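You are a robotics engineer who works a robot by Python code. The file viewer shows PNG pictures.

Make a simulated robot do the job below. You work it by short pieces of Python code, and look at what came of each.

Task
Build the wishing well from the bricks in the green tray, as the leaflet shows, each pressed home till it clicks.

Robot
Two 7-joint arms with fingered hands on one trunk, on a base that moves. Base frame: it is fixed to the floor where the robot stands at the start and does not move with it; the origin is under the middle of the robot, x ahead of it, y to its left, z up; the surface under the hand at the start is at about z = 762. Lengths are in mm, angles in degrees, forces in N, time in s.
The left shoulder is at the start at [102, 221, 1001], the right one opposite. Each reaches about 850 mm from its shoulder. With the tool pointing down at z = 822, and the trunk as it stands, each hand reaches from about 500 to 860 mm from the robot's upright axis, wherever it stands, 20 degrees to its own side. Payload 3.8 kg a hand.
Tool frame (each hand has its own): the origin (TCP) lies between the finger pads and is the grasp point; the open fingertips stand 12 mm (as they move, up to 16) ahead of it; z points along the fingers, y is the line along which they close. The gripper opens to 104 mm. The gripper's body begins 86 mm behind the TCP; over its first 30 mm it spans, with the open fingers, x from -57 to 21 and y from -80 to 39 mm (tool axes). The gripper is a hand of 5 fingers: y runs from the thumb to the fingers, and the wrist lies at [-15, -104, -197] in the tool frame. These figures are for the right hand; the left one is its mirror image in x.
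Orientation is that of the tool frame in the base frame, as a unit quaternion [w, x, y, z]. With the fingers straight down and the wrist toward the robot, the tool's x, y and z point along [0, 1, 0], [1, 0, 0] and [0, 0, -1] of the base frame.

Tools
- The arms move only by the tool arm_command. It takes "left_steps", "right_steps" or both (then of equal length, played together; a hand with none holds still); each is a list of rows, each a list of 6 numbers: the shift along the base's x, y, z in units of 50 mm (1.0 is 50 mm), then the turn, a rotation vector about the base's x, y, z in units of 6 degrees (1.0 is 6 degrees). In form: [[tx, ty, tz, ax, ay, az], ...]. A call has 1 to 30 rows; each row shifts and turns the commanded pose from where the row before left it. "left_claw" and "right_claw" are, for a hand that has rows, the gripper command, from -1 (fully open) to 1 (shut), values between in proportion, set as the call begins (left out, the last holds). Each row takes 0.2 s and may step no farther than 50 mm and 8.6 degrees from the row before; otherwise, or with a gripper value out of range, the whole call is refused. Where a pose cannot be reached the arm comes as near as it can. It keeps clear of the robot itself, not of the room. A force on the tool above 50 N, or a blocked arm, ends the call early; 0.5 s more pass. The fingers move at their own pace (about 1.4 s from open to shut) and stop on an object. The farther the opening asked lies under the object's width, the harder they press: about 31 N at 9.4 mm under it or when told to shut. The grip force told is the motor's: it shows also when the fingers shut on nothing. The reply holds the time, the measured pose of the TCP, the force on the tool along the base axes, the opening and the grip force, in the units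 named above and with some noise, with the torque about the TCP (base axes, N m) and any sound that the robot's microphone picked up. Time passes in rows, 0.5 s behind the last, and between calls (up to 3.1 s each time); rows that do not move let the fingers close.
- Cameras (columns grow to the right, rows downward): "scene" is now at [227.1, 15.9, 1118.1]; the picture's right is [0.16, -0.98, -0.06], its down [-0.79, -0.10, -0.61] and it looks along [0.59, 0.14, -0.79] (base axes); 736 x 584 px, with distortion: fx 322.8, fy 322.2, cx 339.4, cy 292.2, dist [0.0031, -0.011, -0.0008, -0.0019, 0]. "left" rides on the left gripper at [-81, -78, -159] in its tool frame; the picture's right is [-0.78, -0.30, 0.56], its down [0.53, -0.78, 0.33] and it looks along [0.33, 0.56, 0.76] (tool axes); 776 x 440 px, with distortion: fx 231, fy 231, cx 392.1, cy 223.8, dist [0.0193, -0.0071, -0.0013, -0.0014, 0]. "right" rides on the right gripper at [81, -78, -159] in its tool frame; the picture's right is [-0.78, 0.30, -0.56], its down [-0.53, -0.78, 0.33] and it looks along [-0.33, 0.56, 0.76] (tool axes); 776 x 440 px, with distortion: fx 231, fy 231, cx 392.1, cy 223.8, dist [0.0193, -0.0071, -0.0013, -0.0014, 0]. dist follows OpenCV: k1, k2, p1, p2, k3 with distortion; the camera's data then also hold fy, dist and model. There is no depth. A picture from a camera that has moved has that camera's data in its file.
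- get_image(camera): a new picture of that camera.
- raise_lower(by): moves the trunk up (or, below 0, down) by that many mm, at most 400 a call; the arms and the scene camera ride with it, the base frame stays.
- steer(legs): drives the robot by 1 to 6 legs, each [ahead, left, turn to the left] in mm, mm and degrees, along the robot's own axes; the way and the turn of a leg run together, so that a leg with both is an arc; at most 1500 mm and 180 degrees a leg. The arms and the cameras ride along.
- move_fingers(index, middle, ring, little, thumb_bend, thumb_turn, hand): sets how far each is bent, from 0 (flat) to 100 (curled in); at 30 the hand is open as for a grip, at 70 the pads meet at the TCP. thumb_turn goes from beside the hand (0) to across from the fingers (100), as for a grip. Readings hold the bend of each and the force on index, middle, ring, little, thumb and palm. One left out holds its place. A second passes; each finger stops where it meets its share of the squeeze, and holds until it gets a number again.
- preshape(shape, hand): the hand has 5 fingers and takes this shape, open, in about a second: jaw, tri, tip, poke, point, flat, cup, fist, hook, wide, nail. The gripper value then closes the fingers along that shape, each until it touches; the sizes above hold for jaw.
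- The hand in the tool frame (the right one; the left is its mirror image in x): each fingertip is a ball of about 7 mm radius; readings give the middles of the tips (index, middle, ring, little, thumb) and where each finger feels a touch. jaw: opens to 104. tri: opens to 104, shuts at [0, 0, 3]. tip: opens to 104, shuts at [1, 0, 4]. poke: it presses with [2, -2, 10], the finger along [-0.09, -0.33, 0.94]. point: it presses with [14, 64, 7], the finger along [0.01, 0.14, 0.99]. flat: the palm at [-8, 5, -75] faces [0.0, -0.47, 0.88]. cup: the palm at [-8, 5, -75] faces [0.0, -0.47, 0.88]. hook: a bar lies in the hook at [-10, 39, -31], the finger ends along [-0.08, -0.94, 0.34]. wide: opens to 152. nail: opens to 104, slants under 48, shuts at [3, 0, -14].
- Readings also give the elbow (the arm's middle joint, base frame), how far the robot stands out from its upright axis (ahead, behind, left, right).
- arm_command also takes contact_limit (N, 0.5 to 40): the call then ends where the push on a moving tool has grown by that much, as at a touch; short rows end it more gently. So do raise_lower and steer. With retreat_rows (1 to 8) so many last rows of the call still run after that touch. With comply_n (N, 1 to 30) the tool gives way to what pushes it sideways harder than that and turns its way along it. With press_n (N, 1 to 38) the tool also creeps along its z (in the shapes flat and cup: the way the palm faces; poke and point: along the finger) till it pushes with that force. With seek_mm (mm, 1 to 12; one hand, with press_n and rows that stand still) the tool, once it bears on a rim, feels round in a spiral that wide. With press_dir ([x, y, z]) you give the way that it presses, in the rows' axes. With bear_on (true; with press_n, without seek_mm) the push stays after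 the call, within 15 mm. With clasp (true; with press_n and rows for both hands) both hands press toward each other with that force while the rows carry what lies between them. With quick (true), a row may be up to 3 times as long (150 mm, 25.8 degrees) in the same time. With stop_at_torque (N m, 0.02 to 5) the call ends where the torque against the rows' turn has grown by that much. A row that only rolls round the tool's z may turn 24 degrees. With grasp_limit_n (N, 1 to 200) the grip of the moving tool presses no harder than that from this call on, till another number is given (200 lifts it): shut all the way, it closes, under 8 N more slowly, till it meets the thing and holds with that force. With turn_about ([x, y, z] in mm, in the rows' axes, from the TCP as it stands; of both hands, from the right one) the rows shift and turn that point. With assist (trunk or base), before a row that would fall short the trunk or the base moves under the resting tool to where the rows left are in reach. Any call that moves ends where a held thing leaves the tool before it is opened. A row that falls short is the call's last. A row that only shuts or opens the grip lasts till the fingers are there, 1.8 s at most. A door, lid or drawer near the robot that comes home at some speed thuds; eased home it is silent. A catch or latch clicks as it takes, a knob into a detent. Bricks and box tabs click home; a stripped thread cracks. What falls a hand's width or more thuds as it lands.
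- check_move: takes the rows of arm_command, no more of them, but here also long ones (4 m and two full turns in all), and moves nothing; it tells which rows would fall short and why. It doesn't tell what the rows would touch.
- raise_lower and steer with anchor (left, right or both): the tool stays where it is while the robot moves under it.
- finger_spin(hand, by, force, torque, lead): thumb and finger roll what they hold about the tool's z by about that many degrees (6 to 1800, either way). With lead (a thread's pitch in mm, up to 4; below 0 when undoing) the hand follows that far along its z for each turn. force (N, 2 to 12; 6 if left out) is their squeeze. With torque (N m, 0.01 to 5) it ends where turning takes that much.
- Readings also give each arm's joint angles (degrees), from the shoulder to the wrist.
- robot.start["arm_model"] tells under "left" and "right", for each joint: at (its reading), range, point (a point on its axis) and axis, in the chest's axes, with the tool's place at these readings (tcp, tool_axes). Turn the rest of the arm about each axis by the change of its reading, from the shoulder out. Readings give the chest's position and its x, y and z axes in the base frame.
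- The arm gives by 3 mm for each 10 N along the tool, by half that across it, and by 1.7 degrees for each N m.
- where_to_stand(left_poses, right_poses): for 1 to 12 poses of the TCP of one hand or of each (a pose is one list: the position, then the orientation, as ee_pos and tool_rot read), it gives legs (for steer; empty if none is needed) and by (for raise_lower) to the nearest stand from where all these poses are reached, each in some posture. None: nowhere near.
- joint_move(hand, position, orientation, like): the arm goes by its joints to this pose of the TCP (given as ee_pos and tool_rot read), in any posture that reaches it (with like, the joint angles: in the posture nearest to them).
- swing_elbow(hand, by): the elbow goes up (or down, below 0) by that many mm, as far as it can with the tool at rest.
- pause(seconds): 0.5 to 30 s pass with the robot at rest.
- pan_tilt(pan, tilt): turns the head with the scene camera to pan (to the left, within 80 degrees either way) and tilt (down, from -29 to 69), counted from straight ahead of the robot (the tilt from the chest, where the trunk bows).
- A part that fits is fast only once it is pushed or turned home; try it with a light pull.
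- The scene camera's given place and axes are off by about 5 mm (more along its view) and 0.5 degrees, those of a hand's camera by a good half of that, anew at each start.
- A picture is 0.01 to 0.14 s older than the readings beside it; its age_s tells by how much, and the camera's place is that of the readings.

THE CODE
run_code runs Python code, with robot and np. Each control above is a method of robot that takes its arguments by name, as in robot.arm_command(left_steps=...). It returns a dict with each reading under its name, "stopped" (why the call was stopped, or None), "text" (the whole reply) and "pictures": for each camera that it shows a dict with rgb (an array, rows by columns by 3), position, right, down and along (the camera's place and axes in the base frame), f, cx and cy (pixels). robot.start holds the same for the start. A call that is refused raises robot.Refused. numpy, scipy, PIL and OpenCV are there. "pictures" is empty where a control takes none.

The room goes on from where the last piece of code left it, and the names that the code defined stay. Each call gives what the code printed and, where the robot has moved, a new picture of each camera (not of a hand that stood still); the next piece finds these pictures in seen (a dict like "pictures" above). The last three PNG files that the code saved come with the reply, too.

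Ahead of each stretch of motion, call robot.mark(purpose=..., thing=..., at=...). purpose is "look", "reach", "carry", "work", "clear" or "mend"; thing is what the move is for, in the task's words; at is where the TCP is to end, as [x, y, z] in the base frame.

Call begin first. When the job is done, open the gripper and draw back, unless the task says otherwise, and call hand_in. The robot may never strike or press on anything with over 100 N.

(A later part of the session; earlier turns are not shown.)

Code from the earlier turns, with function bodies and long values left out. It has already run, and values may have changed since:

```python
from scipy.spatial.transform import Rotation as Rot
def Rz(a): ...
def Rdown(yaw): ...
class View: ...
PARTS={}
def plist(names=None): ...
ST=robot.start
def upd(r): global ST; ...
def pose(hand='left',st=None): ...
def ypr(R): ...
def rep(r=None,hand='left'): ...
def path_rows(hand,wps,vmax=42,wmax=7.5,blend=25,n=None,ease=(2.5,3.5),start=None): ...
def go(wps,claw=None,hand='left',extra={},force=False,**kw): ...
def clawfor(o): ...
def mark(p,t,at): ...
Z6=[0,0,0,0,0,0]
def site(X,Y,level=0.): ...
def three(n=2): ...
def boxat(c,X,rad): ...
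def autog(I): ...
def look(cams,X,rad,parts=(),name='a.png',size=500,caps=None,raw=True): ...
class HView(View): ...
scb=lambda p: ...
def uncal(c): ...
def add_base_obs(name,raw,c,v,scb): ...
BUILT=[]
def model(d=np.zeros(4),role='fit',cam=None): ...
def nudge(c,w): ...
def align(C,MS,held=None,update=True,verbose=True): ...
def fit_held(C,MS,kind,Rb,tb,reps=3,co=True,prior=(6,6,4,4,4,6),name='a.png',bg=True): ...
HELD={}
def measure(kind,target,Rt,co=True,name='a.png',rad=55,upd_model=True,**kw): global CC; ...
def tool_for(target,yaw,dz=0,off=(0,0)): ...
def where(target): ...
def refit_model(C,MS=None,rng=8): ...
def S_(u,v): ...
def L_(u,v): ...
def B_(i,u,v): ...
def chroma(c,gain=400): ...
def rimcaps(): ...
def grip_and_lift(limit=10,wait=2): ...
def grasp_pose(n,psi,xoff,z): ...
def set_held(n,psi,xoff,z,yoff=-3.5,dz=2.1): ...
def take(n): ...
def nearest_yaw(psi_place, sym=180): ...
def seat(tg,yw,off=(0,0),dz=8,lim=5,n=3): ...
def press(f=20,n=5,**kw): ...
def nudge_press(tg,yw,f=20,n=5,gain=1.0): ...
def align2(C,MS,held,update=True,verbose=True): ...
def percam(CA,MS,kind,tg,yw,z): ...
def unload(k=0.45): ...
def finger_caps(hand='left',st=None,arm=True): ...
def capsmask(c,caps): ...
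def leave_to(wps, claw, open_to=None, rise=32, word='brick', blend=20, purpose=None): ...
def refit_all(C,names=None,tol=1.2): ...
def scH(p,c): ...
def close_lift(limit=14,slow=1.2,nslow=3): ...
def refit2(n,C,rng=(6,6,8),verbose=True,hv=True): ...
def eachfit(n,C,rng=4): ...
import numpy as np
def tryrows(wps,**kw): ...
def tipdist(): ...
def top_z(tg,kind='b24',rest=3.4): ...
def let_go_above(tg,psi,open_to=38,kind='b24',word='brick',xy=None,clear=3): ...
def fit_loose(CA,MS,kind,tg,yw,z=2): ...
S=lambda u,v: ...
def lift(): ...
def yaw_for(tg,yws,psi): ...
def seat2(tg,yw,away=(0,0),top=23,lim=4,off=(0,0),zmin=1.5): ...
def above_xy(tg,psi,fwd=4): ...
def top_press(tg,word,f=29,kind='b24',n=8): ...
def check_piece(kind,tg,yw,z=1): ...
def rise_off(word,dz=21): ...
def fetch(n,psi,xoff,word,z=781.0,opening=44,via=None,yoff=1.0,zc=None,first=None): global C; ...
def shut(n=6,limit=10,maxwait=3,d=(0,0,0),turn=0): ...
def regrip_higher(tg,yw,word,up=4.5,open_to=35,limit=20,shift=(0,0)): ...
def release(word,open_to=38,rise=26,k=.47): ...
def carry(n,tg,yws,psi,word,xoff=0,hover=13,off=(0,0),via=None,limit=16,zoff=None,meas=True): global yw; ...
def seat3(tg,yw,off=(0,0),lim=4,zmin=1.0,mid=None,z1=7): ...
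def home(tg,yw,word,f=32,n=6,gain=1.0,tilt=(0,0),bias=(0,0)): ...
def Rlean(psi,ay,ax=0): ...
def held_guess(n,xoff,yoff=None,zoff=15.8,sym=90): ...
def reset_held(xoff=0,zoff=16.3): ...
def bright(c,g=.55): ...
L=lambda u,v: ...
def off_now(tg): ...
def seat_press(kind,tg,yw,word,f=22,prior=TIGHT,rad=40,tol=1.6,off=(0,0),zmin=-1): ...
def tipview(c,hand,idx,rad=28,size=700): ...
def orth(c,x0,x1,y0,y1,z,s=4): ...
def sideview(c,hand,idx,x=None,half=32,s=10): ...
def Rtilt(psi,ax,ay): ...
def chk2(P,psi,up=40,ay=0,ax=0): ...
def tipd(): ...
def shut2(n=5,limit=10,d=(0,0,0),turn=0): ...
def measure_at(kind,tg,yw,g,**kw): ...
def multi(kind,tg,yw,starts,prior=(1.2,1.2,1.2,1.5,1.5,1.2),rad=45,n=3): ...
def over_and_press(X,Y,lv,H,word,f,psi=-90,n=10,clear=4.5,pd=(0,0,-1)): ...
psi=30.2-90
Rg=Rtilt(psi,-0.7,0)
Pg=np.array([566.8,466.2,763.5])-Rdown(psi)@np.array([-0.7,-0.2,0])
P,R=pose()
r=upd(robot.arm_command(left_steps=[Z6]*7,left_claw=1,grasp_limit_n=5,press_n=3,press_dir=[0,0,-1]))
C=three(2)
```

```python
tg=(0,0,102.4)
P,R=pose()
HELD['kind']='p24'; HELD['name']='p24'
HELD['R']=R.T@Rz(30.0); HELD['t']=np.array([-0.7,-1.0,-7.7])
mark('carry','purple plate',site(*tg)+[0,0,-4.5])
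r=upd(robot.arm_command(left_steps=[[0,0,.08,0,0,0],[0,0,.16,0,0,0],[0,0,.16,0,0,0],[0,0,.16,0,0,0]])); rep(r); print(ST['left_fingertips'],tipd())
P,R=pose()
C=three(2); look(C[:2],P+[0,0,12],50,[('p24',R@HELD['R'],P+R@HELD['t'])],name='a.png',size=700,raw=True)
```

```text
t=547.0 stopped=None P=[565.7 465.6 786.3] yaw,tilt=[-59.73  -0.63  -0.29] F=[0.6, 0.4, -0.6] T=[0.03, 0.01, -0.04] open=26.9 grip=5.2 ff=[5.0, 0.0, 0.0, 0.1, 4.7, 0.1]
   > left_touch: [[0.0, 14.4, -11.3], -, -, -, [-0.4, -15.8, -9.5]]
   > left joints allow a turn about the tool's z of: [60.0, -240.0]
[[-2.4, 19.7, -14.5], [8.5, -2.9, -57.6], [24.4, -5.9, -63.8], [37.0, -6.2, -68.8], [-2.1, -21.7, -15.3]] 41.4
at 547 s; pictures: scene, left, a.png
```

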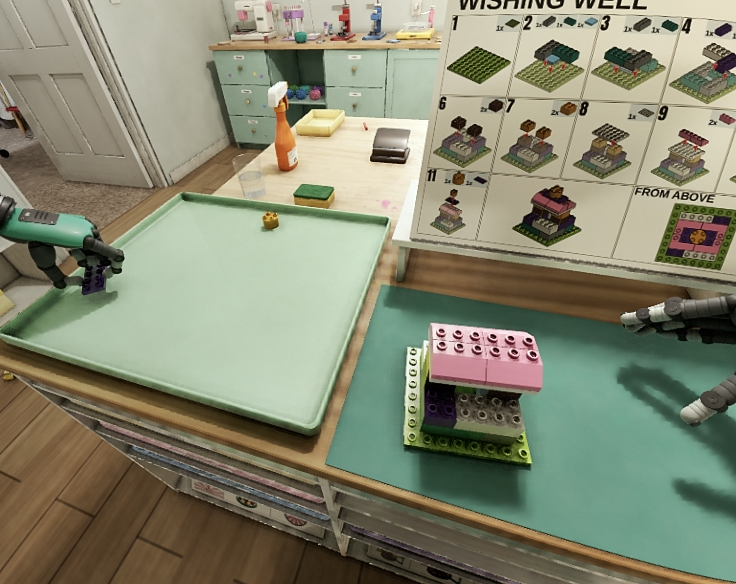

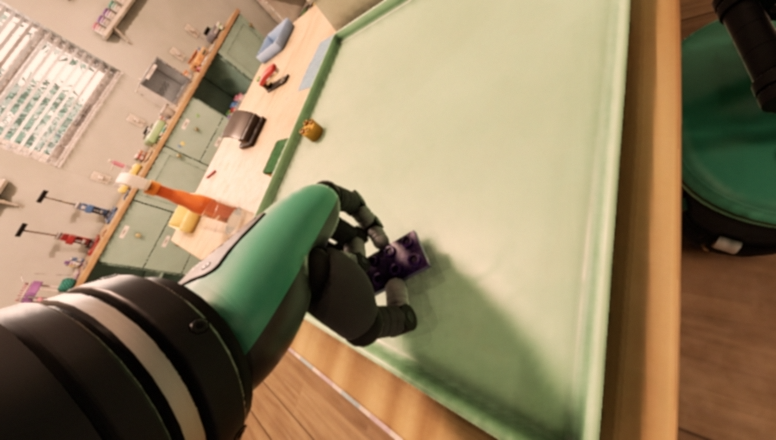

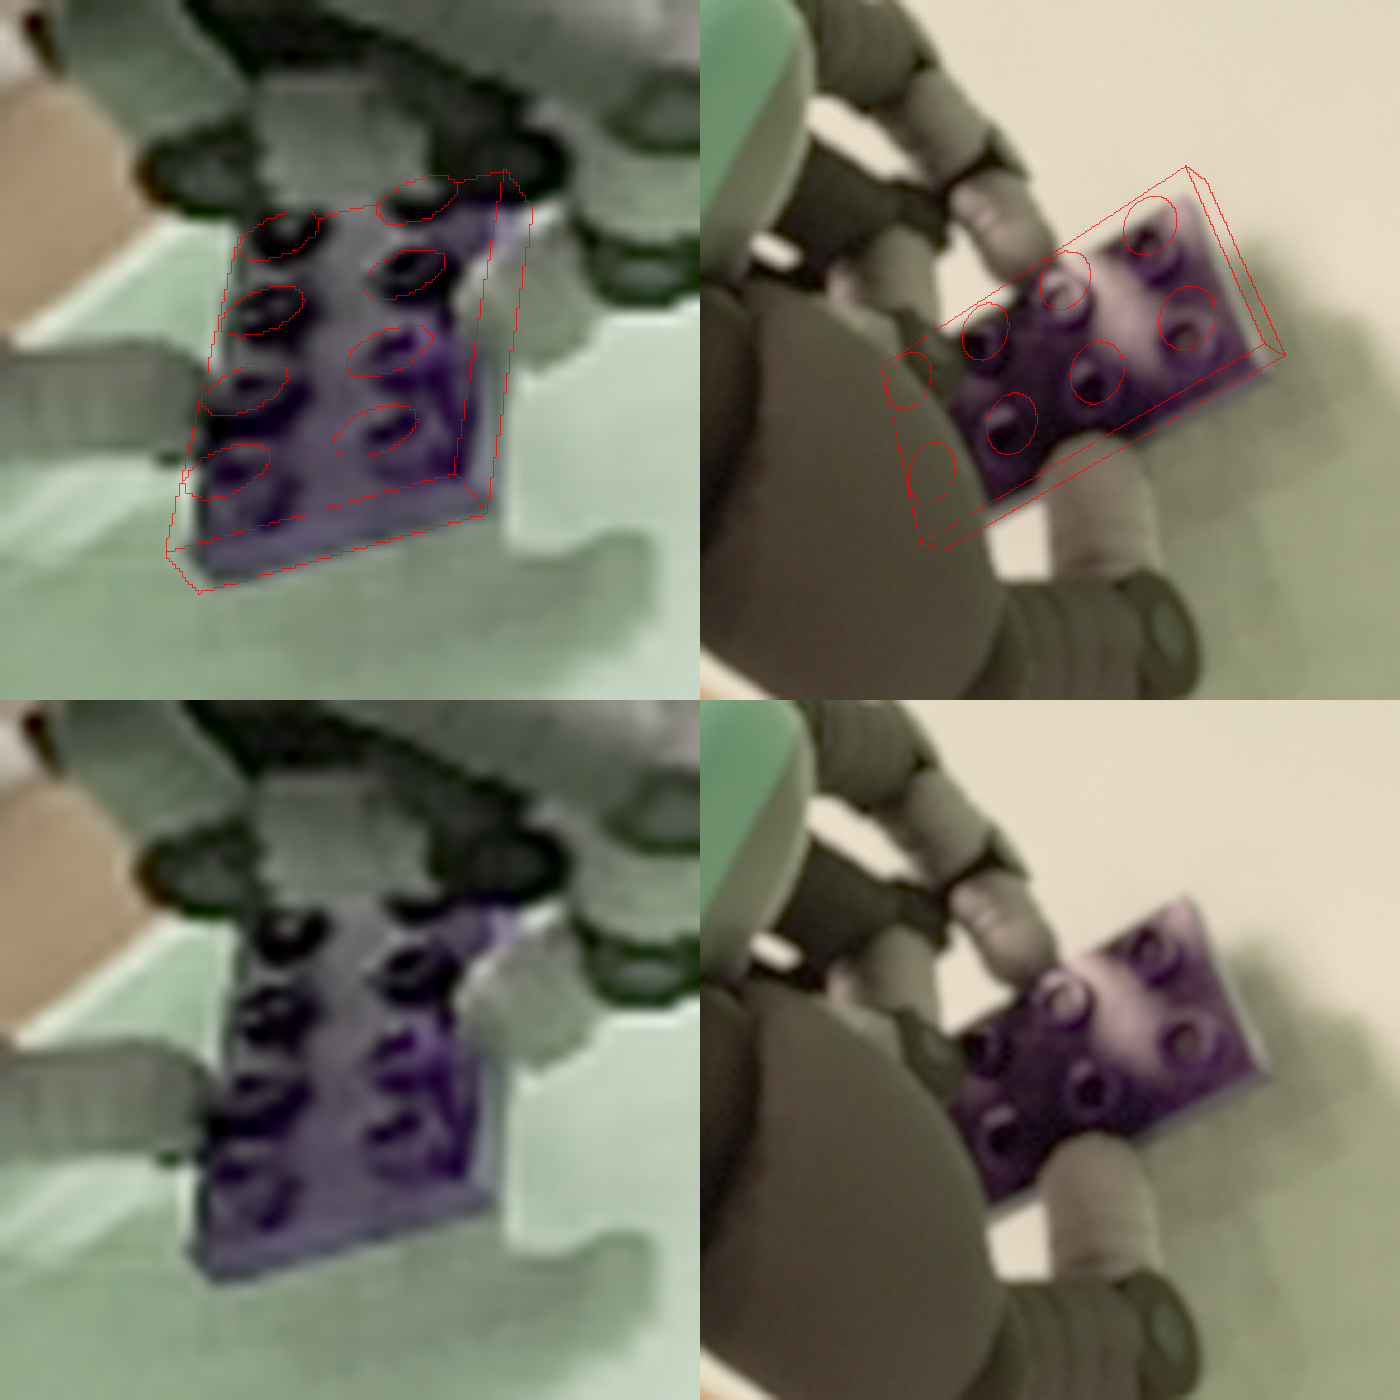

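```python
for psi in (-182,-2):
    yw=yaw_for(tg,(90,-90),psi); Ph,Rh=tool_for(tg,yw,13); print(psi,yw,Ph,ypr(Rh))
    P,R=pose()
    W=[(P+[-5,-35,30],R),(np.r_[Ph[0]+15,Ph[1]+75,Ph[2]+26],Rh),(Ph+[0,4,16],Rh),(Ph,Rh)]
    rows=path_rows('left',W,blend=14); print(len(rows))
    print(robot.check_move(left_steps=rows[:30])['text'][:600])
print(ST['left_joint angles'])
```

```text
-182 -90 [430.92 -93.68 876.3 ] [177.56   0.39   0.48]
23
every row is in reach
left fingertips at the last pose, as now bent (base frame): [[412.0, -90.0, 890.0], [435.0, -102.0, 933.0], [437.0, -118.0, 940.0], [437.0, -130.0, 944.0], [454.0, -92.0, 891.0]]
-2 90 [433.11 -92.47 876.3 ] [-2.44 -0.39 -0.48]
17
every row is in reach
left fingertips at the last pose, as now bent (base frame): [[454.0, -94.0, 891.0], [431.0, -82.0, 933.0], [428.0, -66.0, 940.0], [429.0, -54.0, 945.0], [412.0, -92.0, 891.0]]
[128.1, 74.6, -116.9, 68.9, 134.3, -71.1, -75.4]
at 547 s; pictures: scene
```

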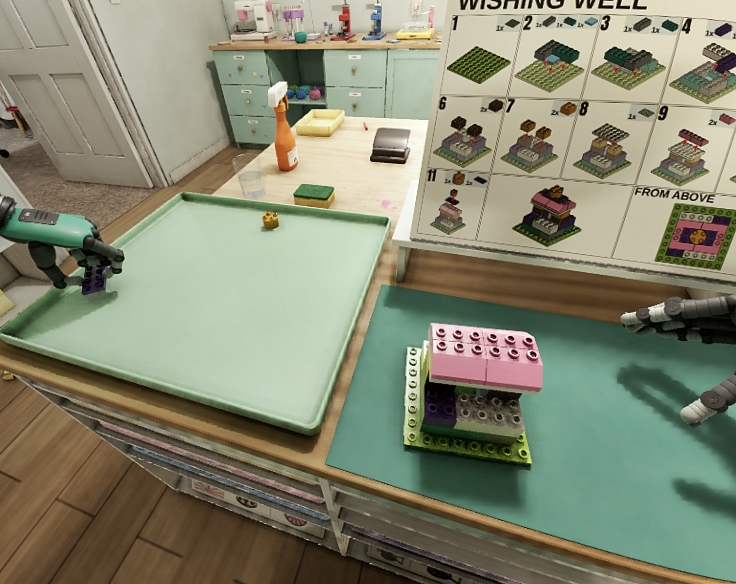

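```python
yw=yaw_for(tg,(90,-90),-182); Ph,Rh=tool_for(tg,yw,13)
P,R=pose()
W=[(P+[-5,-35,30],R),(np.r_[Ph[0]+15,Ph[1]+75,Ph[2]+26],Rh),(Ph+[0,4,16],Rh),(Ph,Rh)]
r=go(W,blend=14); print(r['stopped'],ST['left_fingertips'])
if not r['stopped']: measure('p24',tg,yw)
```

```text
t=552.1 stopped=None P=[431.9 -92.6 875.3] yaw,tilt=[177.41   0.33   0.32] F=[-0.9, 0.2, -0.1] T=[0.02, -0.02, -0.01] open=26.9 grip=4.7 ff=[4.5, 0.0, 0.1, 0.0, 4.5, 0.1]
   > left_touch: [[-0.1, 15.4, -9.9], -, -, -, [-0.6, -15.7, -10.1]]
   > left joints allow a turn about the tool's z of: [60.0, -210.0]
None [[-2.4, 19.7, -14.5], [8.5, -2.9, -57.6], [24.4, -5.9, -63.8], [37.0, -6.2, -68.8], [-2.1, -21.7, -15.3]]
model shift [ 0.23  0.1   0.03 -0.08] per camera [array([-0.23, -0.15, -0.08]), array([ 0.08, -0.01, -0.02]), array([0.18, 0.02, 0.07])]
fit [ 0.6  -2.51 -0.15 -7.03 -0.76  0.35] sd [0.03 0.04 0.03 0.08 0.14 0.07] views 3
piece - site [ 1.4  -1.47 11.85] turn err [-7.08 -0.93  0.28] in tool [ 1.78 -1.72 -7.57] [ 1.57  7.36 -0.43]
at 552 s; pictures: scene, left, a.png
```

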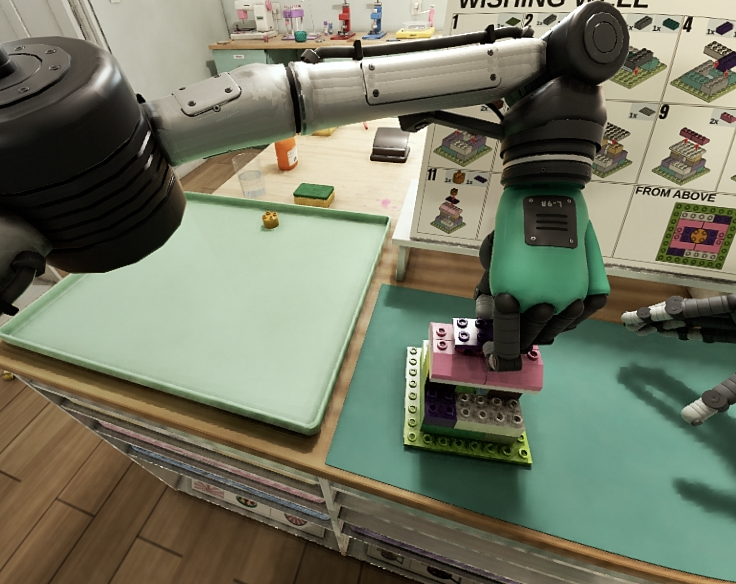

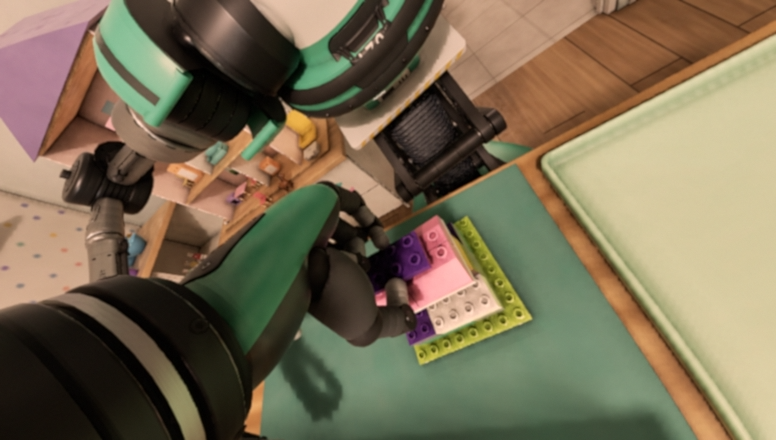

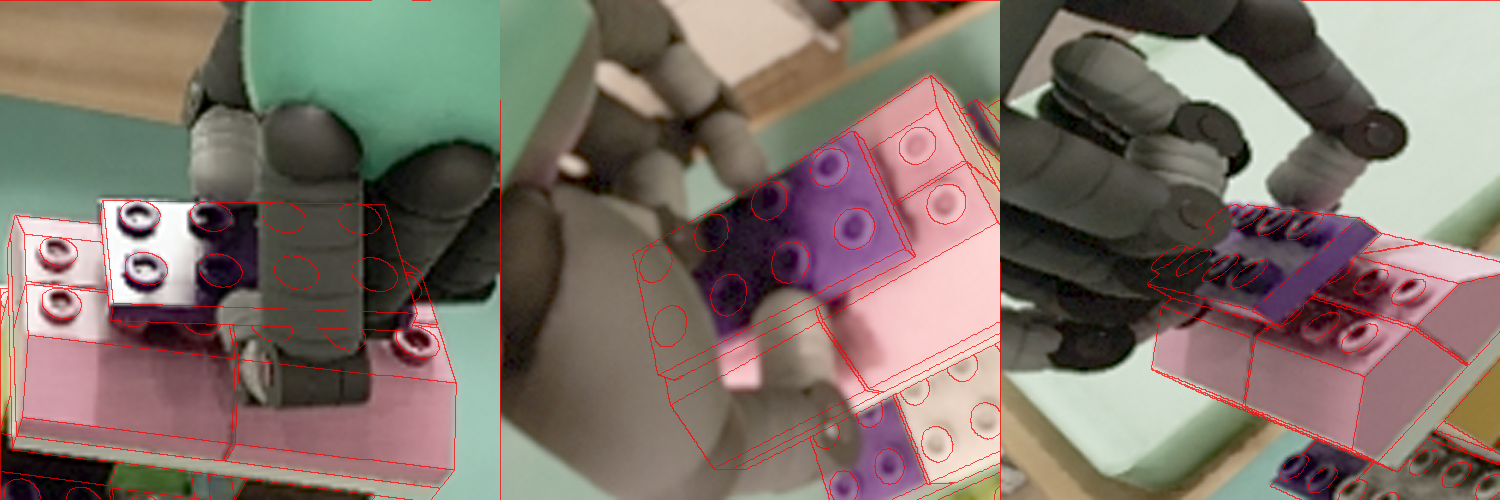

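```python
W=[tool_for(tg,yw,6.5)]
print(W[0][0],ypr(W[0][1]))
rows=path_rows('left',W,vmax=4.5,wmax=2.5,blend=1.5,ease=(1.0,1.0))
r=upd(robot.arm_command(left_steps=rows,contact_limit=3)); rep(r); where(tg)
measure('p24',tg,yw,co=False,prior=(2,2,2,4,3,2),rad=50)
```

```text
[430.45 -90.15 870.27] [177.14   7.42   1.23]
t=553.4 stopped=None P=[429.9 -91.3 871.3] yaw,tilt=[177.     7.26   1.51] F=[0.3, 0.1, -0.7] T=[-0.01, -0.01, -0.03] open=26.9 grip=4.7 ff=[4.8, 0.1, 0.0, 0.0, 4.5, 0.0]
   > left_touch: [[0.4, 14.9, -10.3], -, -, -, [-0.1, -15.7, -9.7]]
   > left joints allow a turn about the tool's z of: [30.0, -200.0]
   piece-site (if no slip) [-0.47 -1.16  7.53]
model shift [-0.09 -0.12  0.06  0.05] per camera [array([-0.15,  0.09, -0.11]), array([-0.23, -0.08,  0.08]), array([0.19, 0.  , 0.05])]
fit [-0.01  1.3   0.63  0.17  0.43  0.03] sd [0.03 0.03 0.03 0.09 0.14 0.06] views 3
piece - site [-0.45  0.26  8.16] turn err [ 0.    0.73 -0.14] in tool [ 0.42 -1.62 -8.03] [ 1.13  7.21 -0.44]
at 553 s; pictures: scene, left, a.png
```

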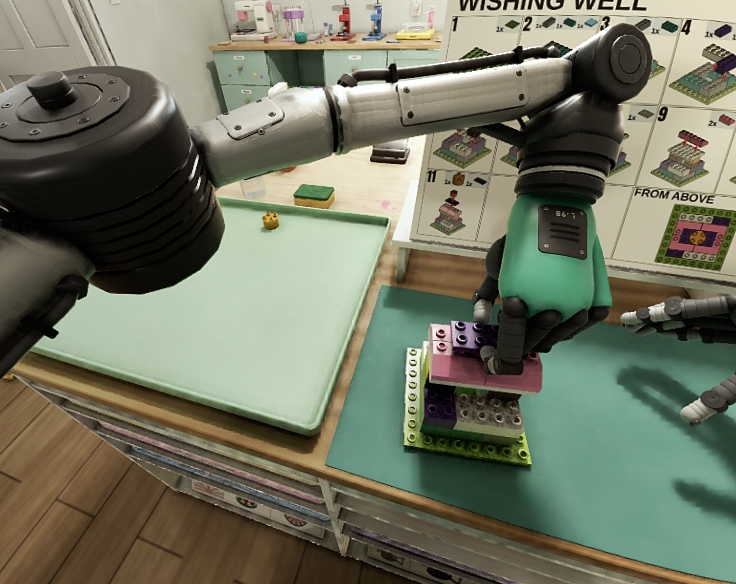

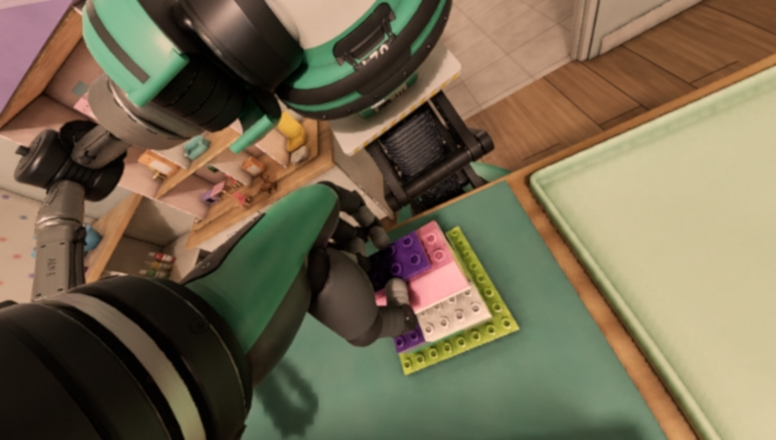

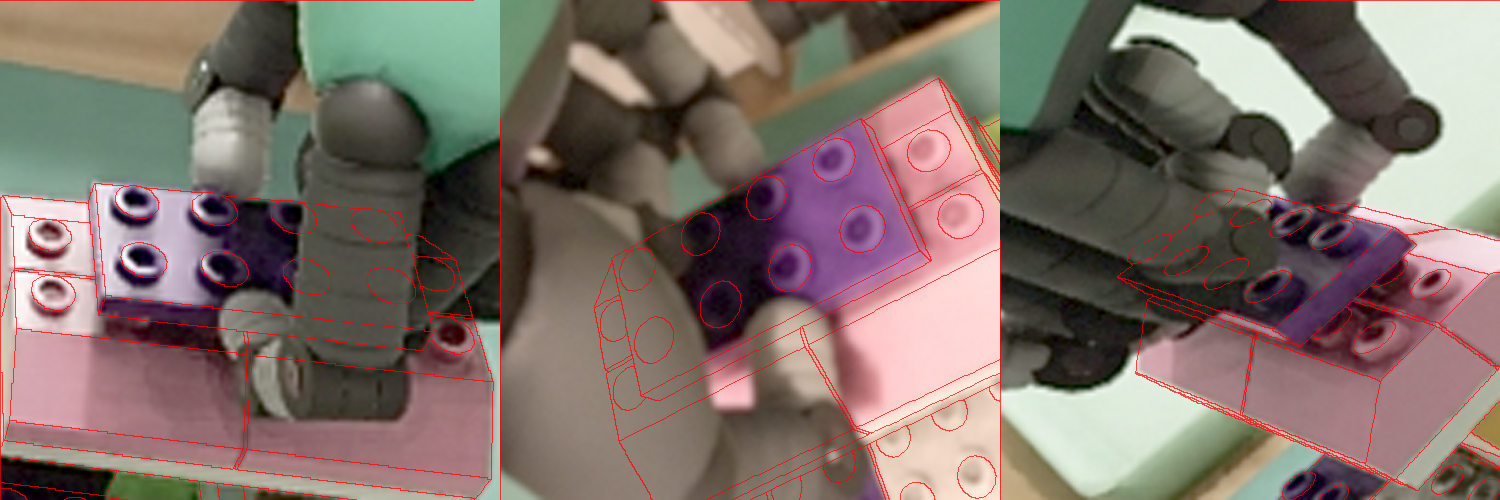

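```python
rows=[[.4/50,-.25/50,-2/50,0,0,0],[0,0,-2/50,0,0,0],[0,0,-1.5/50,0,0,0],[0,0,-1.0/50,0,0,0]]
r=upd(robot.arm_command(left_steps=rows,contact_limit=3)); rep(r); where(tg)
measure('p24',tg,yw,co=False,prior=(1.5,1.5,1.5,2,2,1.5),rad=50)
```

```text
t=554.5 stopped=stopped in row 3 (left hand): the force on the tool changed by as much as was asked; the commanded pose now lies on the row's line, as far along as the tool got P=[431.3 -91.8 868.1] yaw,tilt=[177.     7.34   1.43] F=[0.6, 0.4, 0.7] T=[0.01, 0.0, 0.01] open=26.9 grip=4.7 ff=[5.8, 0.0, 0.0, 0.0, 5.6, 0.0]
   > left_touch: [[-0.4, 15.3, -10.0], -, -, -, [-0.4, -16.0, -9.0]]
   > left joints allow a turn about the tool's z of: [30.0, -190.0]
   > stopped in row 3 (left hand): the force on the tool changed by as much as was asked; the commanded pose now lies on the row's line, as far along as the tool got
   piece-site (if no slip) [ 0.96 -0.19  4.96]
model shift [ 0.16  0.17 -0.04  0.04] per camera [array([-0.18, -0.17, -0.05]), array([ 0.04,  0.21, -0.06]), array([ 0.32, -0.01,  0.07])]
fit [-0.25  0.37 -1.1  -0.63  0.21  0.53] sd [0.03 0.03 0.03 0.1  0.15 0.06] views 3
piece - site [ 0.55 -0.    3.86] turn err [-0.55  0.86  0.35] in tool [ 0.2  -1.39 -6.88] [ 0.92  7.86 -0.95]
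at 554 s; pictures: scene, left, a.png
```

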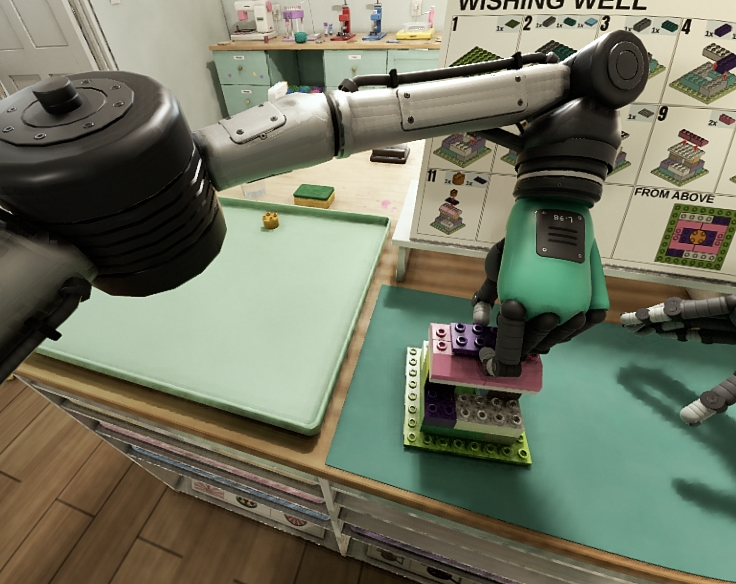

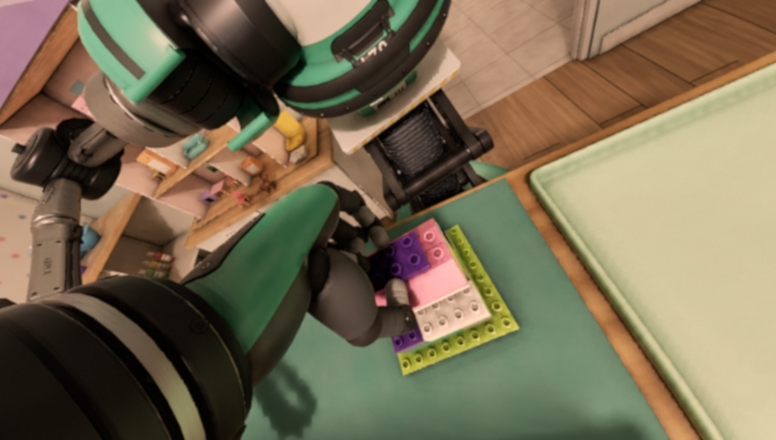

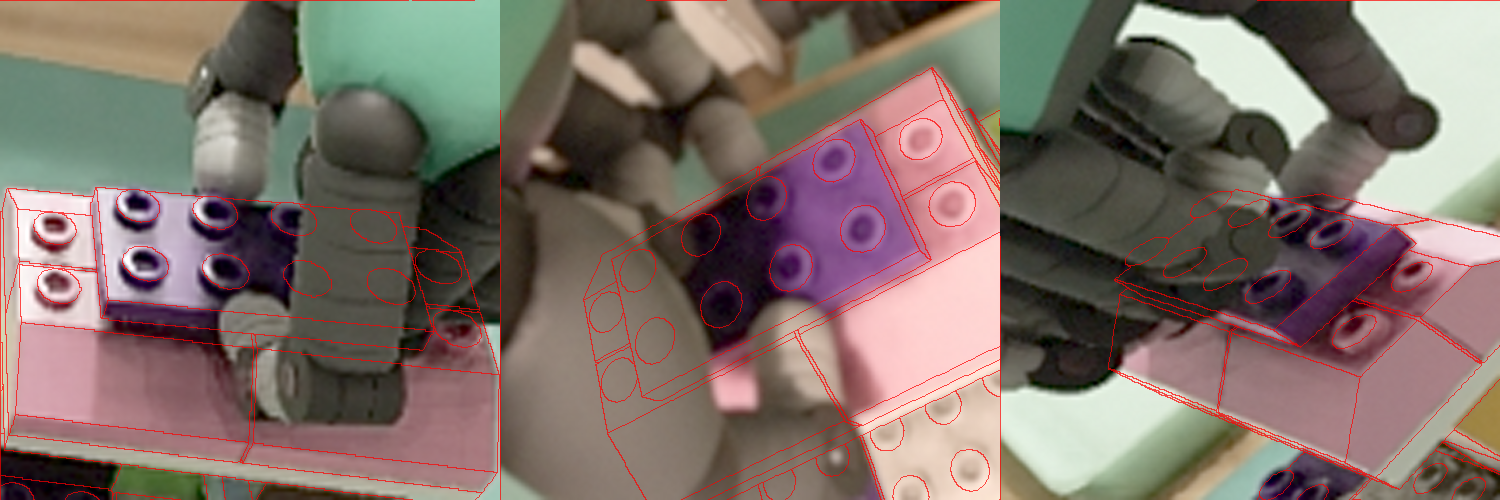

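```python
P,R=pose(); by=PARTS['base']['p'][3]
Rp=Rdown(-180+by)
T=site(0,0,102.4); T[2]+=3.5+6.4+3.8+12.5+5; T=T-Rp@np.array([1.5,0,0])
mark('clear','purple plate',T)
w=np.degrees(Rot.from_matrix(Rp@R.T).as_rotvec()); d=T-P; print(d,w)
rows=[[0,0,0,0,0,0],[0,0,.01,0,0,0],[0,0,.06,0,0,0]]
rem=d-np.array([0,0,3.5])
for k,(a,b) in enumerate([(.3,.15),(.4,.45),(.3,.4)]):
    rows.append([rem[0]*b/50,rem[1]*b/50,rem[2]*a/50,*(w*b/6)])
r=upd(robot.arm_command(left_steps=rows,left_claw=clawfor(43))); rep(r)
res=check_piece('p24',tg,yw,3.4)
```

```text
[ 1.06  0.37 34.1 ] [-7.33 -1.47  0.66]
t=557.0 stopped=None P=[431.9 -89.8 902.7] yaw,tilt=[178.14   0.24  -0.08] F=[0.1, 0.1, -0.4] T=[-0.02, -0.04, -0.04] open=41.8 grip=0.0 ff=[0.0, 0.0, 0.0, 0.1, 0.1, 0.0]
   > left joints allow a turn about the tool's z of: [60.0, -220.0]
fit [0.09 0.14 0.34 0.27 1.33 0.01] sd [0.02 0.02 0.01 0.04 0.08 0.04] views 3
piece - site [0.08 0.15 3.74] turn [0.27 1.33 0.01]
at 557 s; pictures: scene, left, a.png
```

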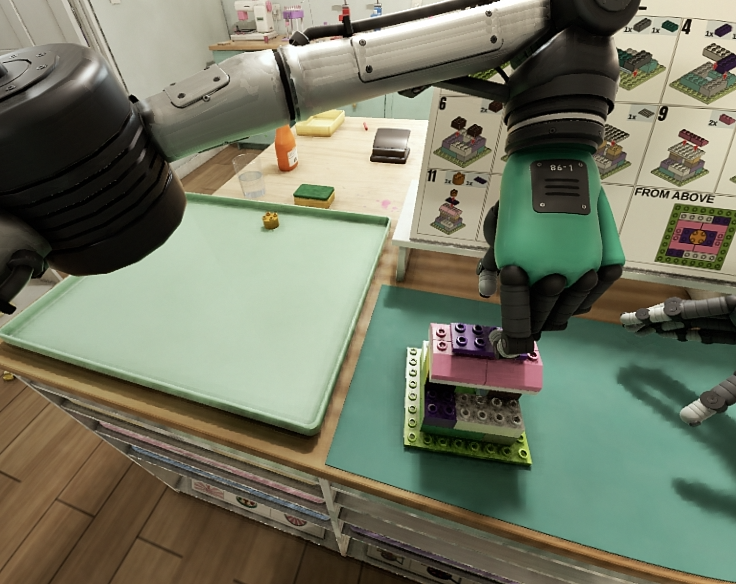

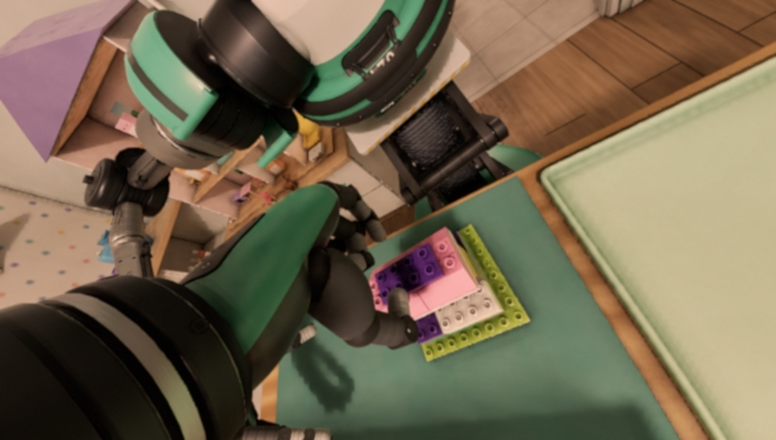

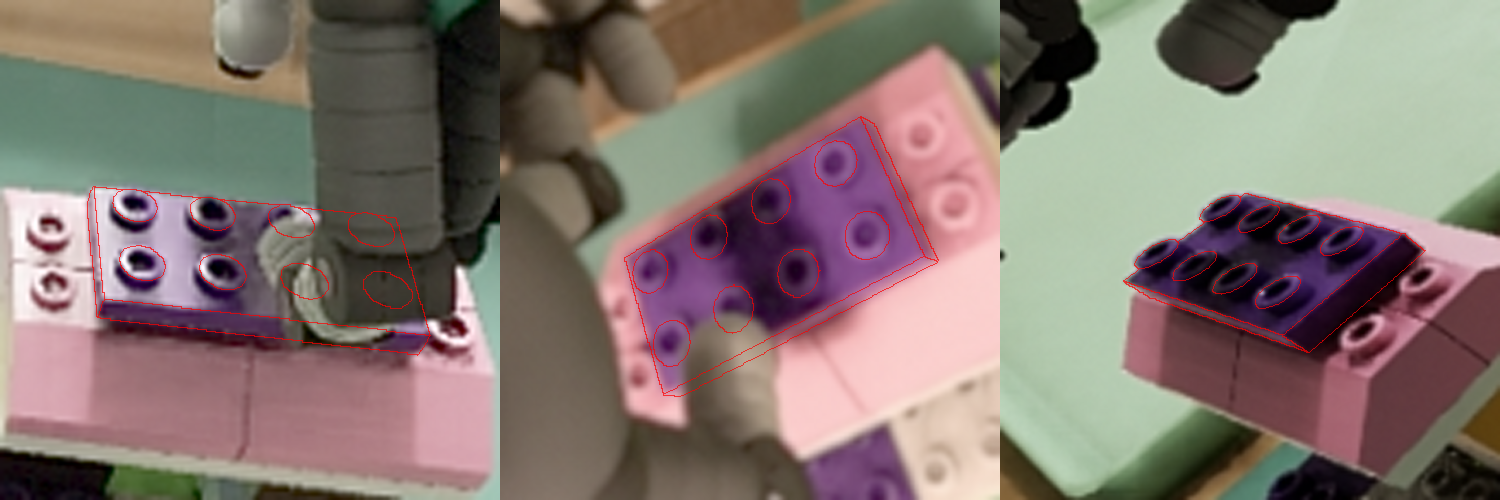

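```python
T=site(0,0,102.4); mark('work','purple plate',T+[1.5,1.5,6.4+3.8+11])
r=upd(robot.preshape(shape='tri',hand='left')); rep(r)
rows=[[1.5/50,-1/50,0,0,0,0]]+[Z6]*9
r=upd(robot.arm_command(left_steps=rows,left_claw=1,grasp_limit_n=10,press_n=33,press_dir=[0,0,-1])); rep(r); print(ST['left_fingertips'],r.get('heard'))
```

```text
t=557.9 stopped=None P=[431.8 -90.  902.5] yaw,tilt=[178.06   0.49  -0.01] F=[-0.4, -0.1, 0.1] T=[-0.01, 0.0, -0.03] open=94.8 grip=0.0 ff=[0.0, 0.0, 0.1, 0.0, 0.0, 0.1]
t=560.4 stopped=None P=[434.3 -91.3 903.5] yaw,tilt=[178.06   0.49  -0.01] F=[0.0, 0.1, 0.1] T=[-0.01, 0.01, 0.04] open=38.2 grip=0.0 ff=[0.1, 0.1, 0.1, 0.1, 0.0, 0.0]
   > left_mean force: [-0.03, -0.16, -0.16]
   > right_mean force: [0.07, -0.11, 0.1]
   > left joints allow a turn about the tool's z of: [50.0, -220.0]
[[-8.4, 24.9, 4.6], [9.6, 20.9, 4.1], [25.2, -6.9, -56.5], [37.0, -7.3, -61.9], [-1.1, -32.0, 4.0]] None
at 560 s; pictures: scene, left
```

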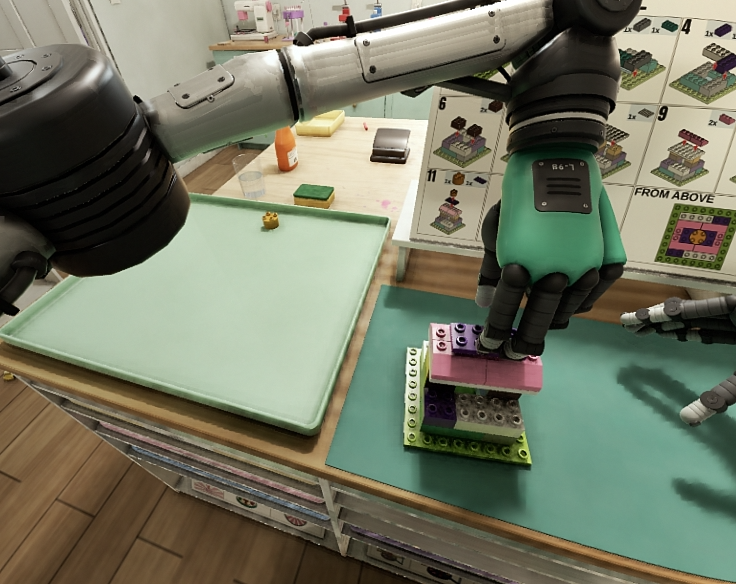

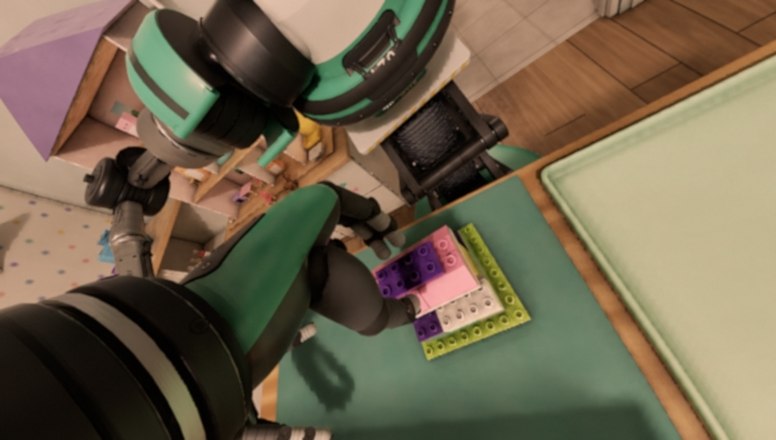

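```python
r=upd(robot.arm_command(left_steps=[Z6]*11,left_claw=1,grasp_limit_n=10,press_n=33,press_dir=[0,0,-1])); rep(r); print(ST['left_fingertips'],r.get('heard'))
```

```text
t=564.1 stopped=None P=[433.1 -90.1 889.9] yaw,tilt=[177.89  -0.66  -0.64] F=[1.9, 0.9, 32.6] T=[-0.1, -0.17, -0.05] open=0.0 grip=10.2 ff=[0.0, 19.4, 0.0, 0.0, 36.5, 0.0]
   > left_mean force: [1.01, 0.16, 23.31]
   > left_touch: [-, [10.7, -1.1, 7.0], -, -, [1.2, -8.2, 8.0]]
   > right_mean force: [0.0, 0.01, -0.18]
   > left joints allow a turn about the tool's z of: [60.0, -210.0]
   > heard: click
[[-8.7, -0.3, 3.0], [9.1, 0.1, 1.9], [25.1, -5.3, -62.9], [36.4, -5.4, -69.8], [2.2, -8.4, 2.6]] click
at 564 s; pictures: scene, left
```

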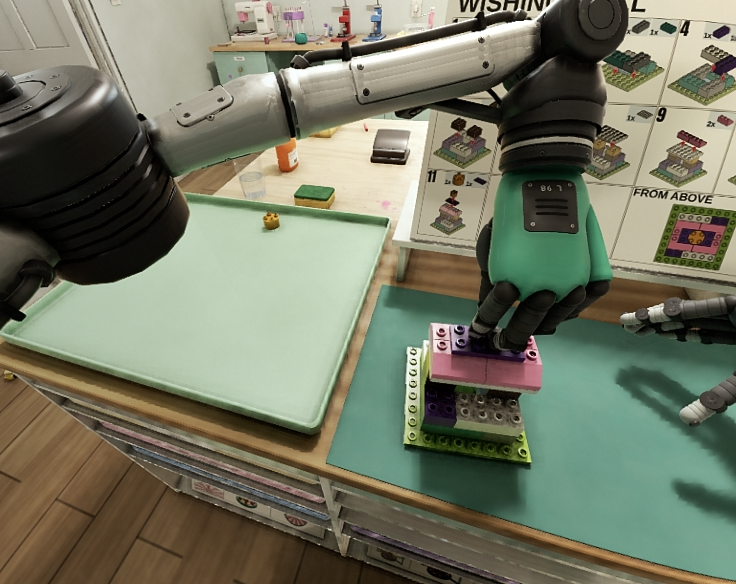

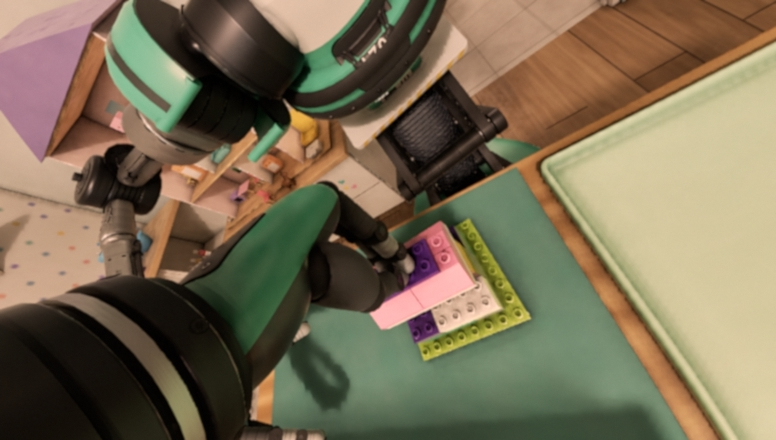

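```python
rise_off('purple plate',30)
res=check_piece('p24',tg,yw,0.5)
```

```text
t=565.2 stopped=None P=[433.7 -92.6 906.7] yaw,tilt=[178.06  -0.16  -0.16] F=[-0.1, -0.1, 0.4] T=[0.0, -0.03, 0.0] open=0.0 grip=9.8 ff=[0.0, 0.0, 0.0, 0.1, 0.0, 0.1]
   > left joints allow a turn about the tool's z of: [50.0, -220.0]
fit [-0.04  0.06 -0.22  0.18  0.01 -0.16] sd [0.02 0.02 0.02 0.04 0.08 0.04] views 3
piece - site [-0.04  0.05  0.28] turn [ 0.18  0.01 -0.16]
at 566 s; pictures: scene, left, a.png
```

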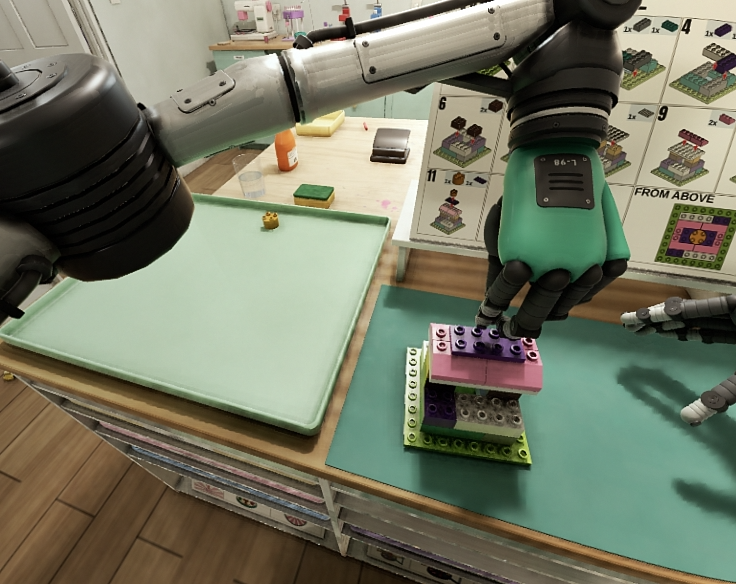

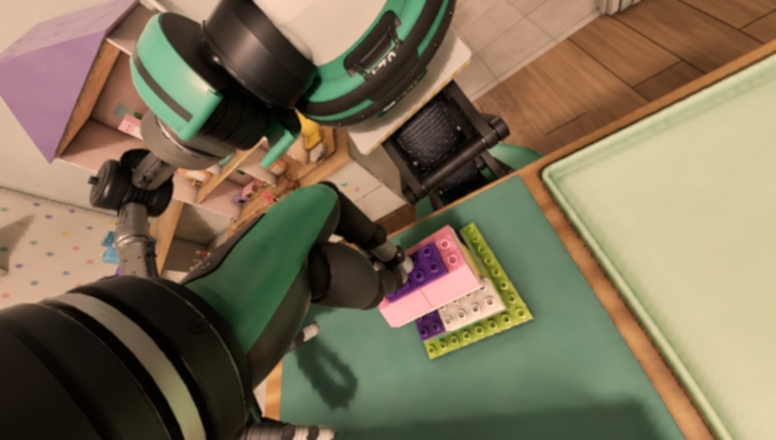

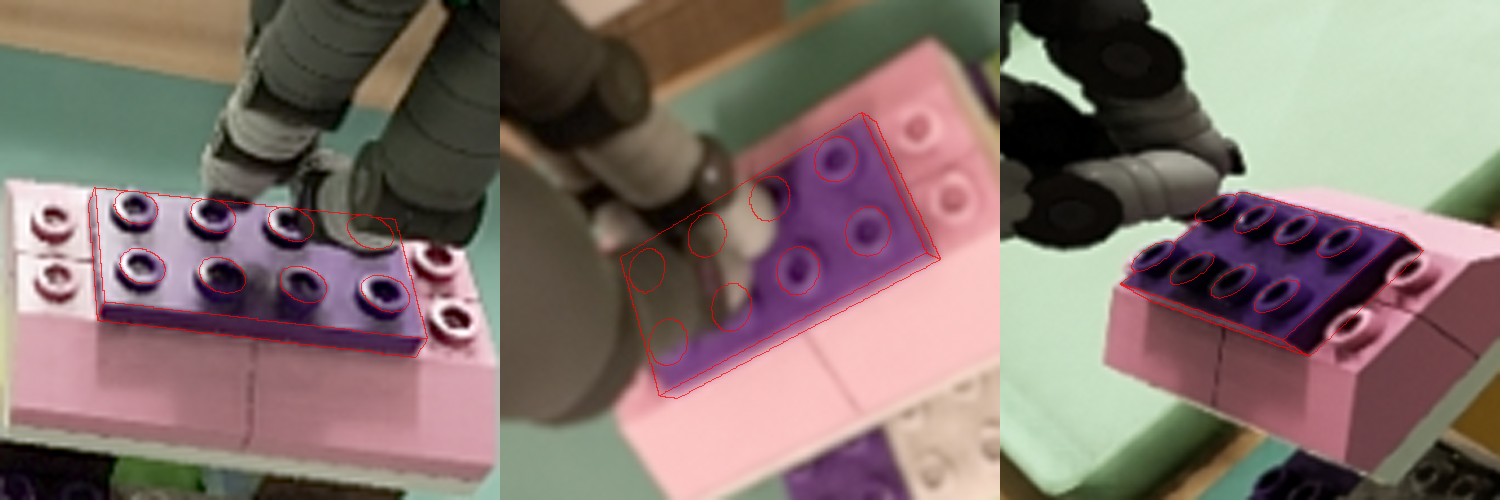

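```python
BUILT.append(('P24','p24',0,0,102.4,90)); take('p24')
C=three(3); E=eachfit('round',C[:1]); print(PARTS['round'])
look([C[0],C[2]],PARTS['round']['p'][:3]+[0,0,12],35,plist(['round']),name='a.png',size=500,raw=True)
psi=-101
Pg,Rg=grasp_pose('round',psi,0.3,783.5); P,R=pose()
via=[(np.array([490,110,900.]),Rdown(-140))]
u=np.array([1,.3]);u/=np.linalg.norm(u)
W=[(P+[0,10,8],R)]+via+[(np.r_[Pg[:2]-u*40,832],Rg),(np.r_[Pg[:2],807],Rg),(Pg,Rg)]
rows=path_rows('left',W,blend=14); print(len(rows))
print(robot.check_move(left_steps=rows[:30])['text'][:600])
```

```text
round scene [781.   239.1   -9.87] in tool [-343.68 -335.44  139.39]
{'kind': 'round', 'p': array([781.7 , 238.97, 767.32, -10.67])}
17
left hand would fall short: row 12, 13, 14, 15 (row 12: the arm is stretched; short by 17.0 mm and 2.0 degrees; no clear posture reaches the last pose from here; it does with the base 200.0 mm ahead and 0.0 to the left; with assist the robot looks for a place from which the rows are in reach)
left fingertips at the last pose, as now bent (base frame): [[775.0, 243.0, 779.0], [792.0, 238.0, 779.0], [808.0, 241.0, 846.0], [819.0, 240.0, 851.0], [784.0, 246.0, 779.0]]
at 566 s; pictures: scene, a.png
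```

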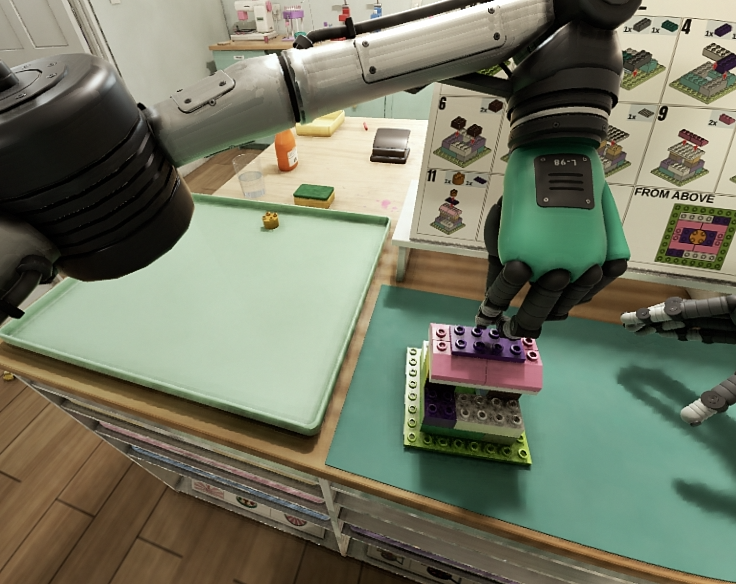

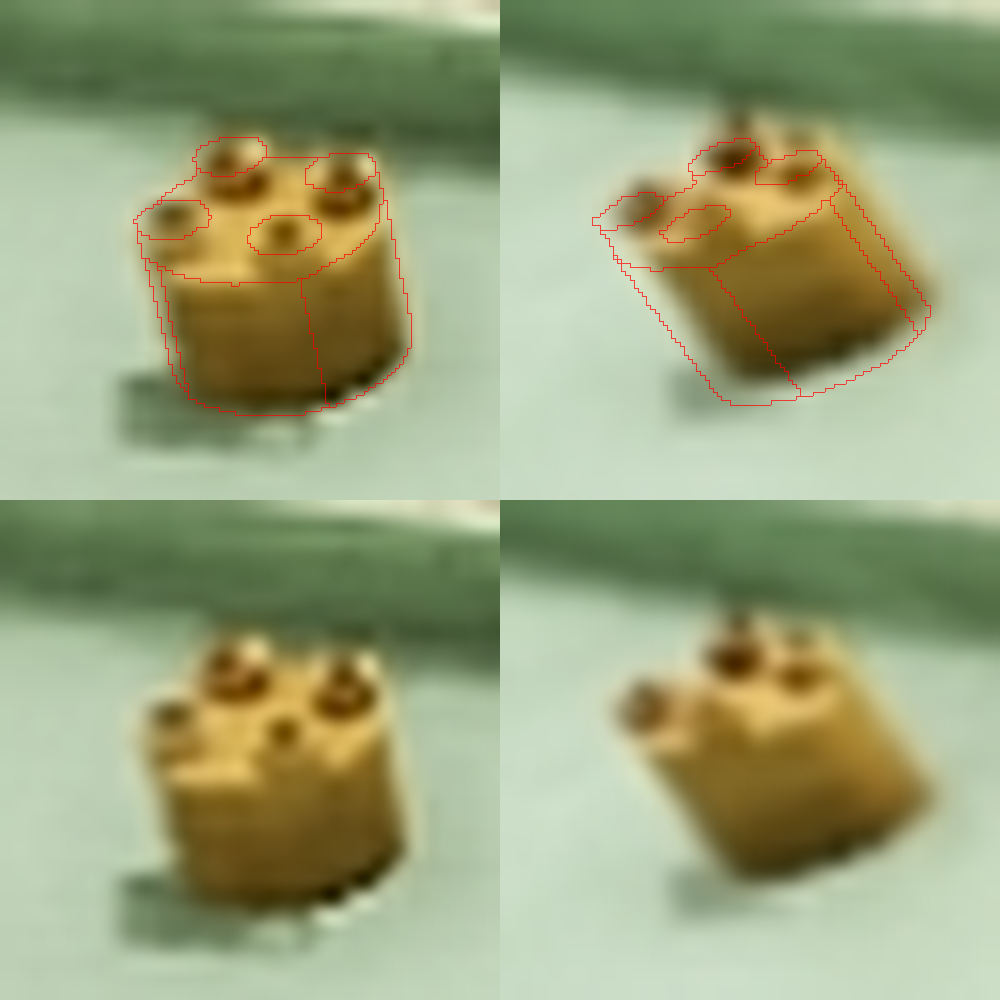

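```python
for psi in (-80,-70,-60,-45,-30):
    Pg,Rg=grasp_pose('round',psi,0.3,784.5); P,R=pose()
    via=[(np.array([490,110,900.]),Rdown(-130))]
    u=np.array([1,.3]);u/=np.linalg.norm(u)
    W=[(P+[0,10,8],R)]+via+[(np.r_[Pg[:2]-u*40,832],Rg),(np.r_[Pg[:2],807],Rg),(Pg,Rg)]
    rows=path_rows('left',W,blend=14)
    print(psi,len(rows),robot.check_move(left_steps=rows[:30])['text'].split('\n')[0][:260])
```

```text
-80 19 left hand would fall short: row 15, 16, 17 (row 15: the arm is stretched; short by 17.0 mm and 3.0 degrees; no clear posture reaches the last pose from here; it does with the base 200.0 mm ahead and 0.0 to the left; with assist the robot looks for a place from
-70 20 left hand would fall short: row 17, 18 (row 17: the arm is stretched; short by 32.0 mm and 4.0 degrees; no clear posture reaches the last pose from here; it does with the base 100.0 mm ahead and 0.0 to the left; it does with the tool turned by [10.0, -28.0, 0.
-60 21 left hand would fall short: row 19, 20 (row 19: the arm is stretched; short by 30.0 mm and 0.0 degrees; no clear posture reaches the last pose from here; it does with the base 100.0 mm ahead and 0.0 to the left; it does with the tool turned by [15.0, -26.0, 0.
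-45 23 every row is in reach
-30 25 every row is in reach
at 566 s; pictures: scene
```

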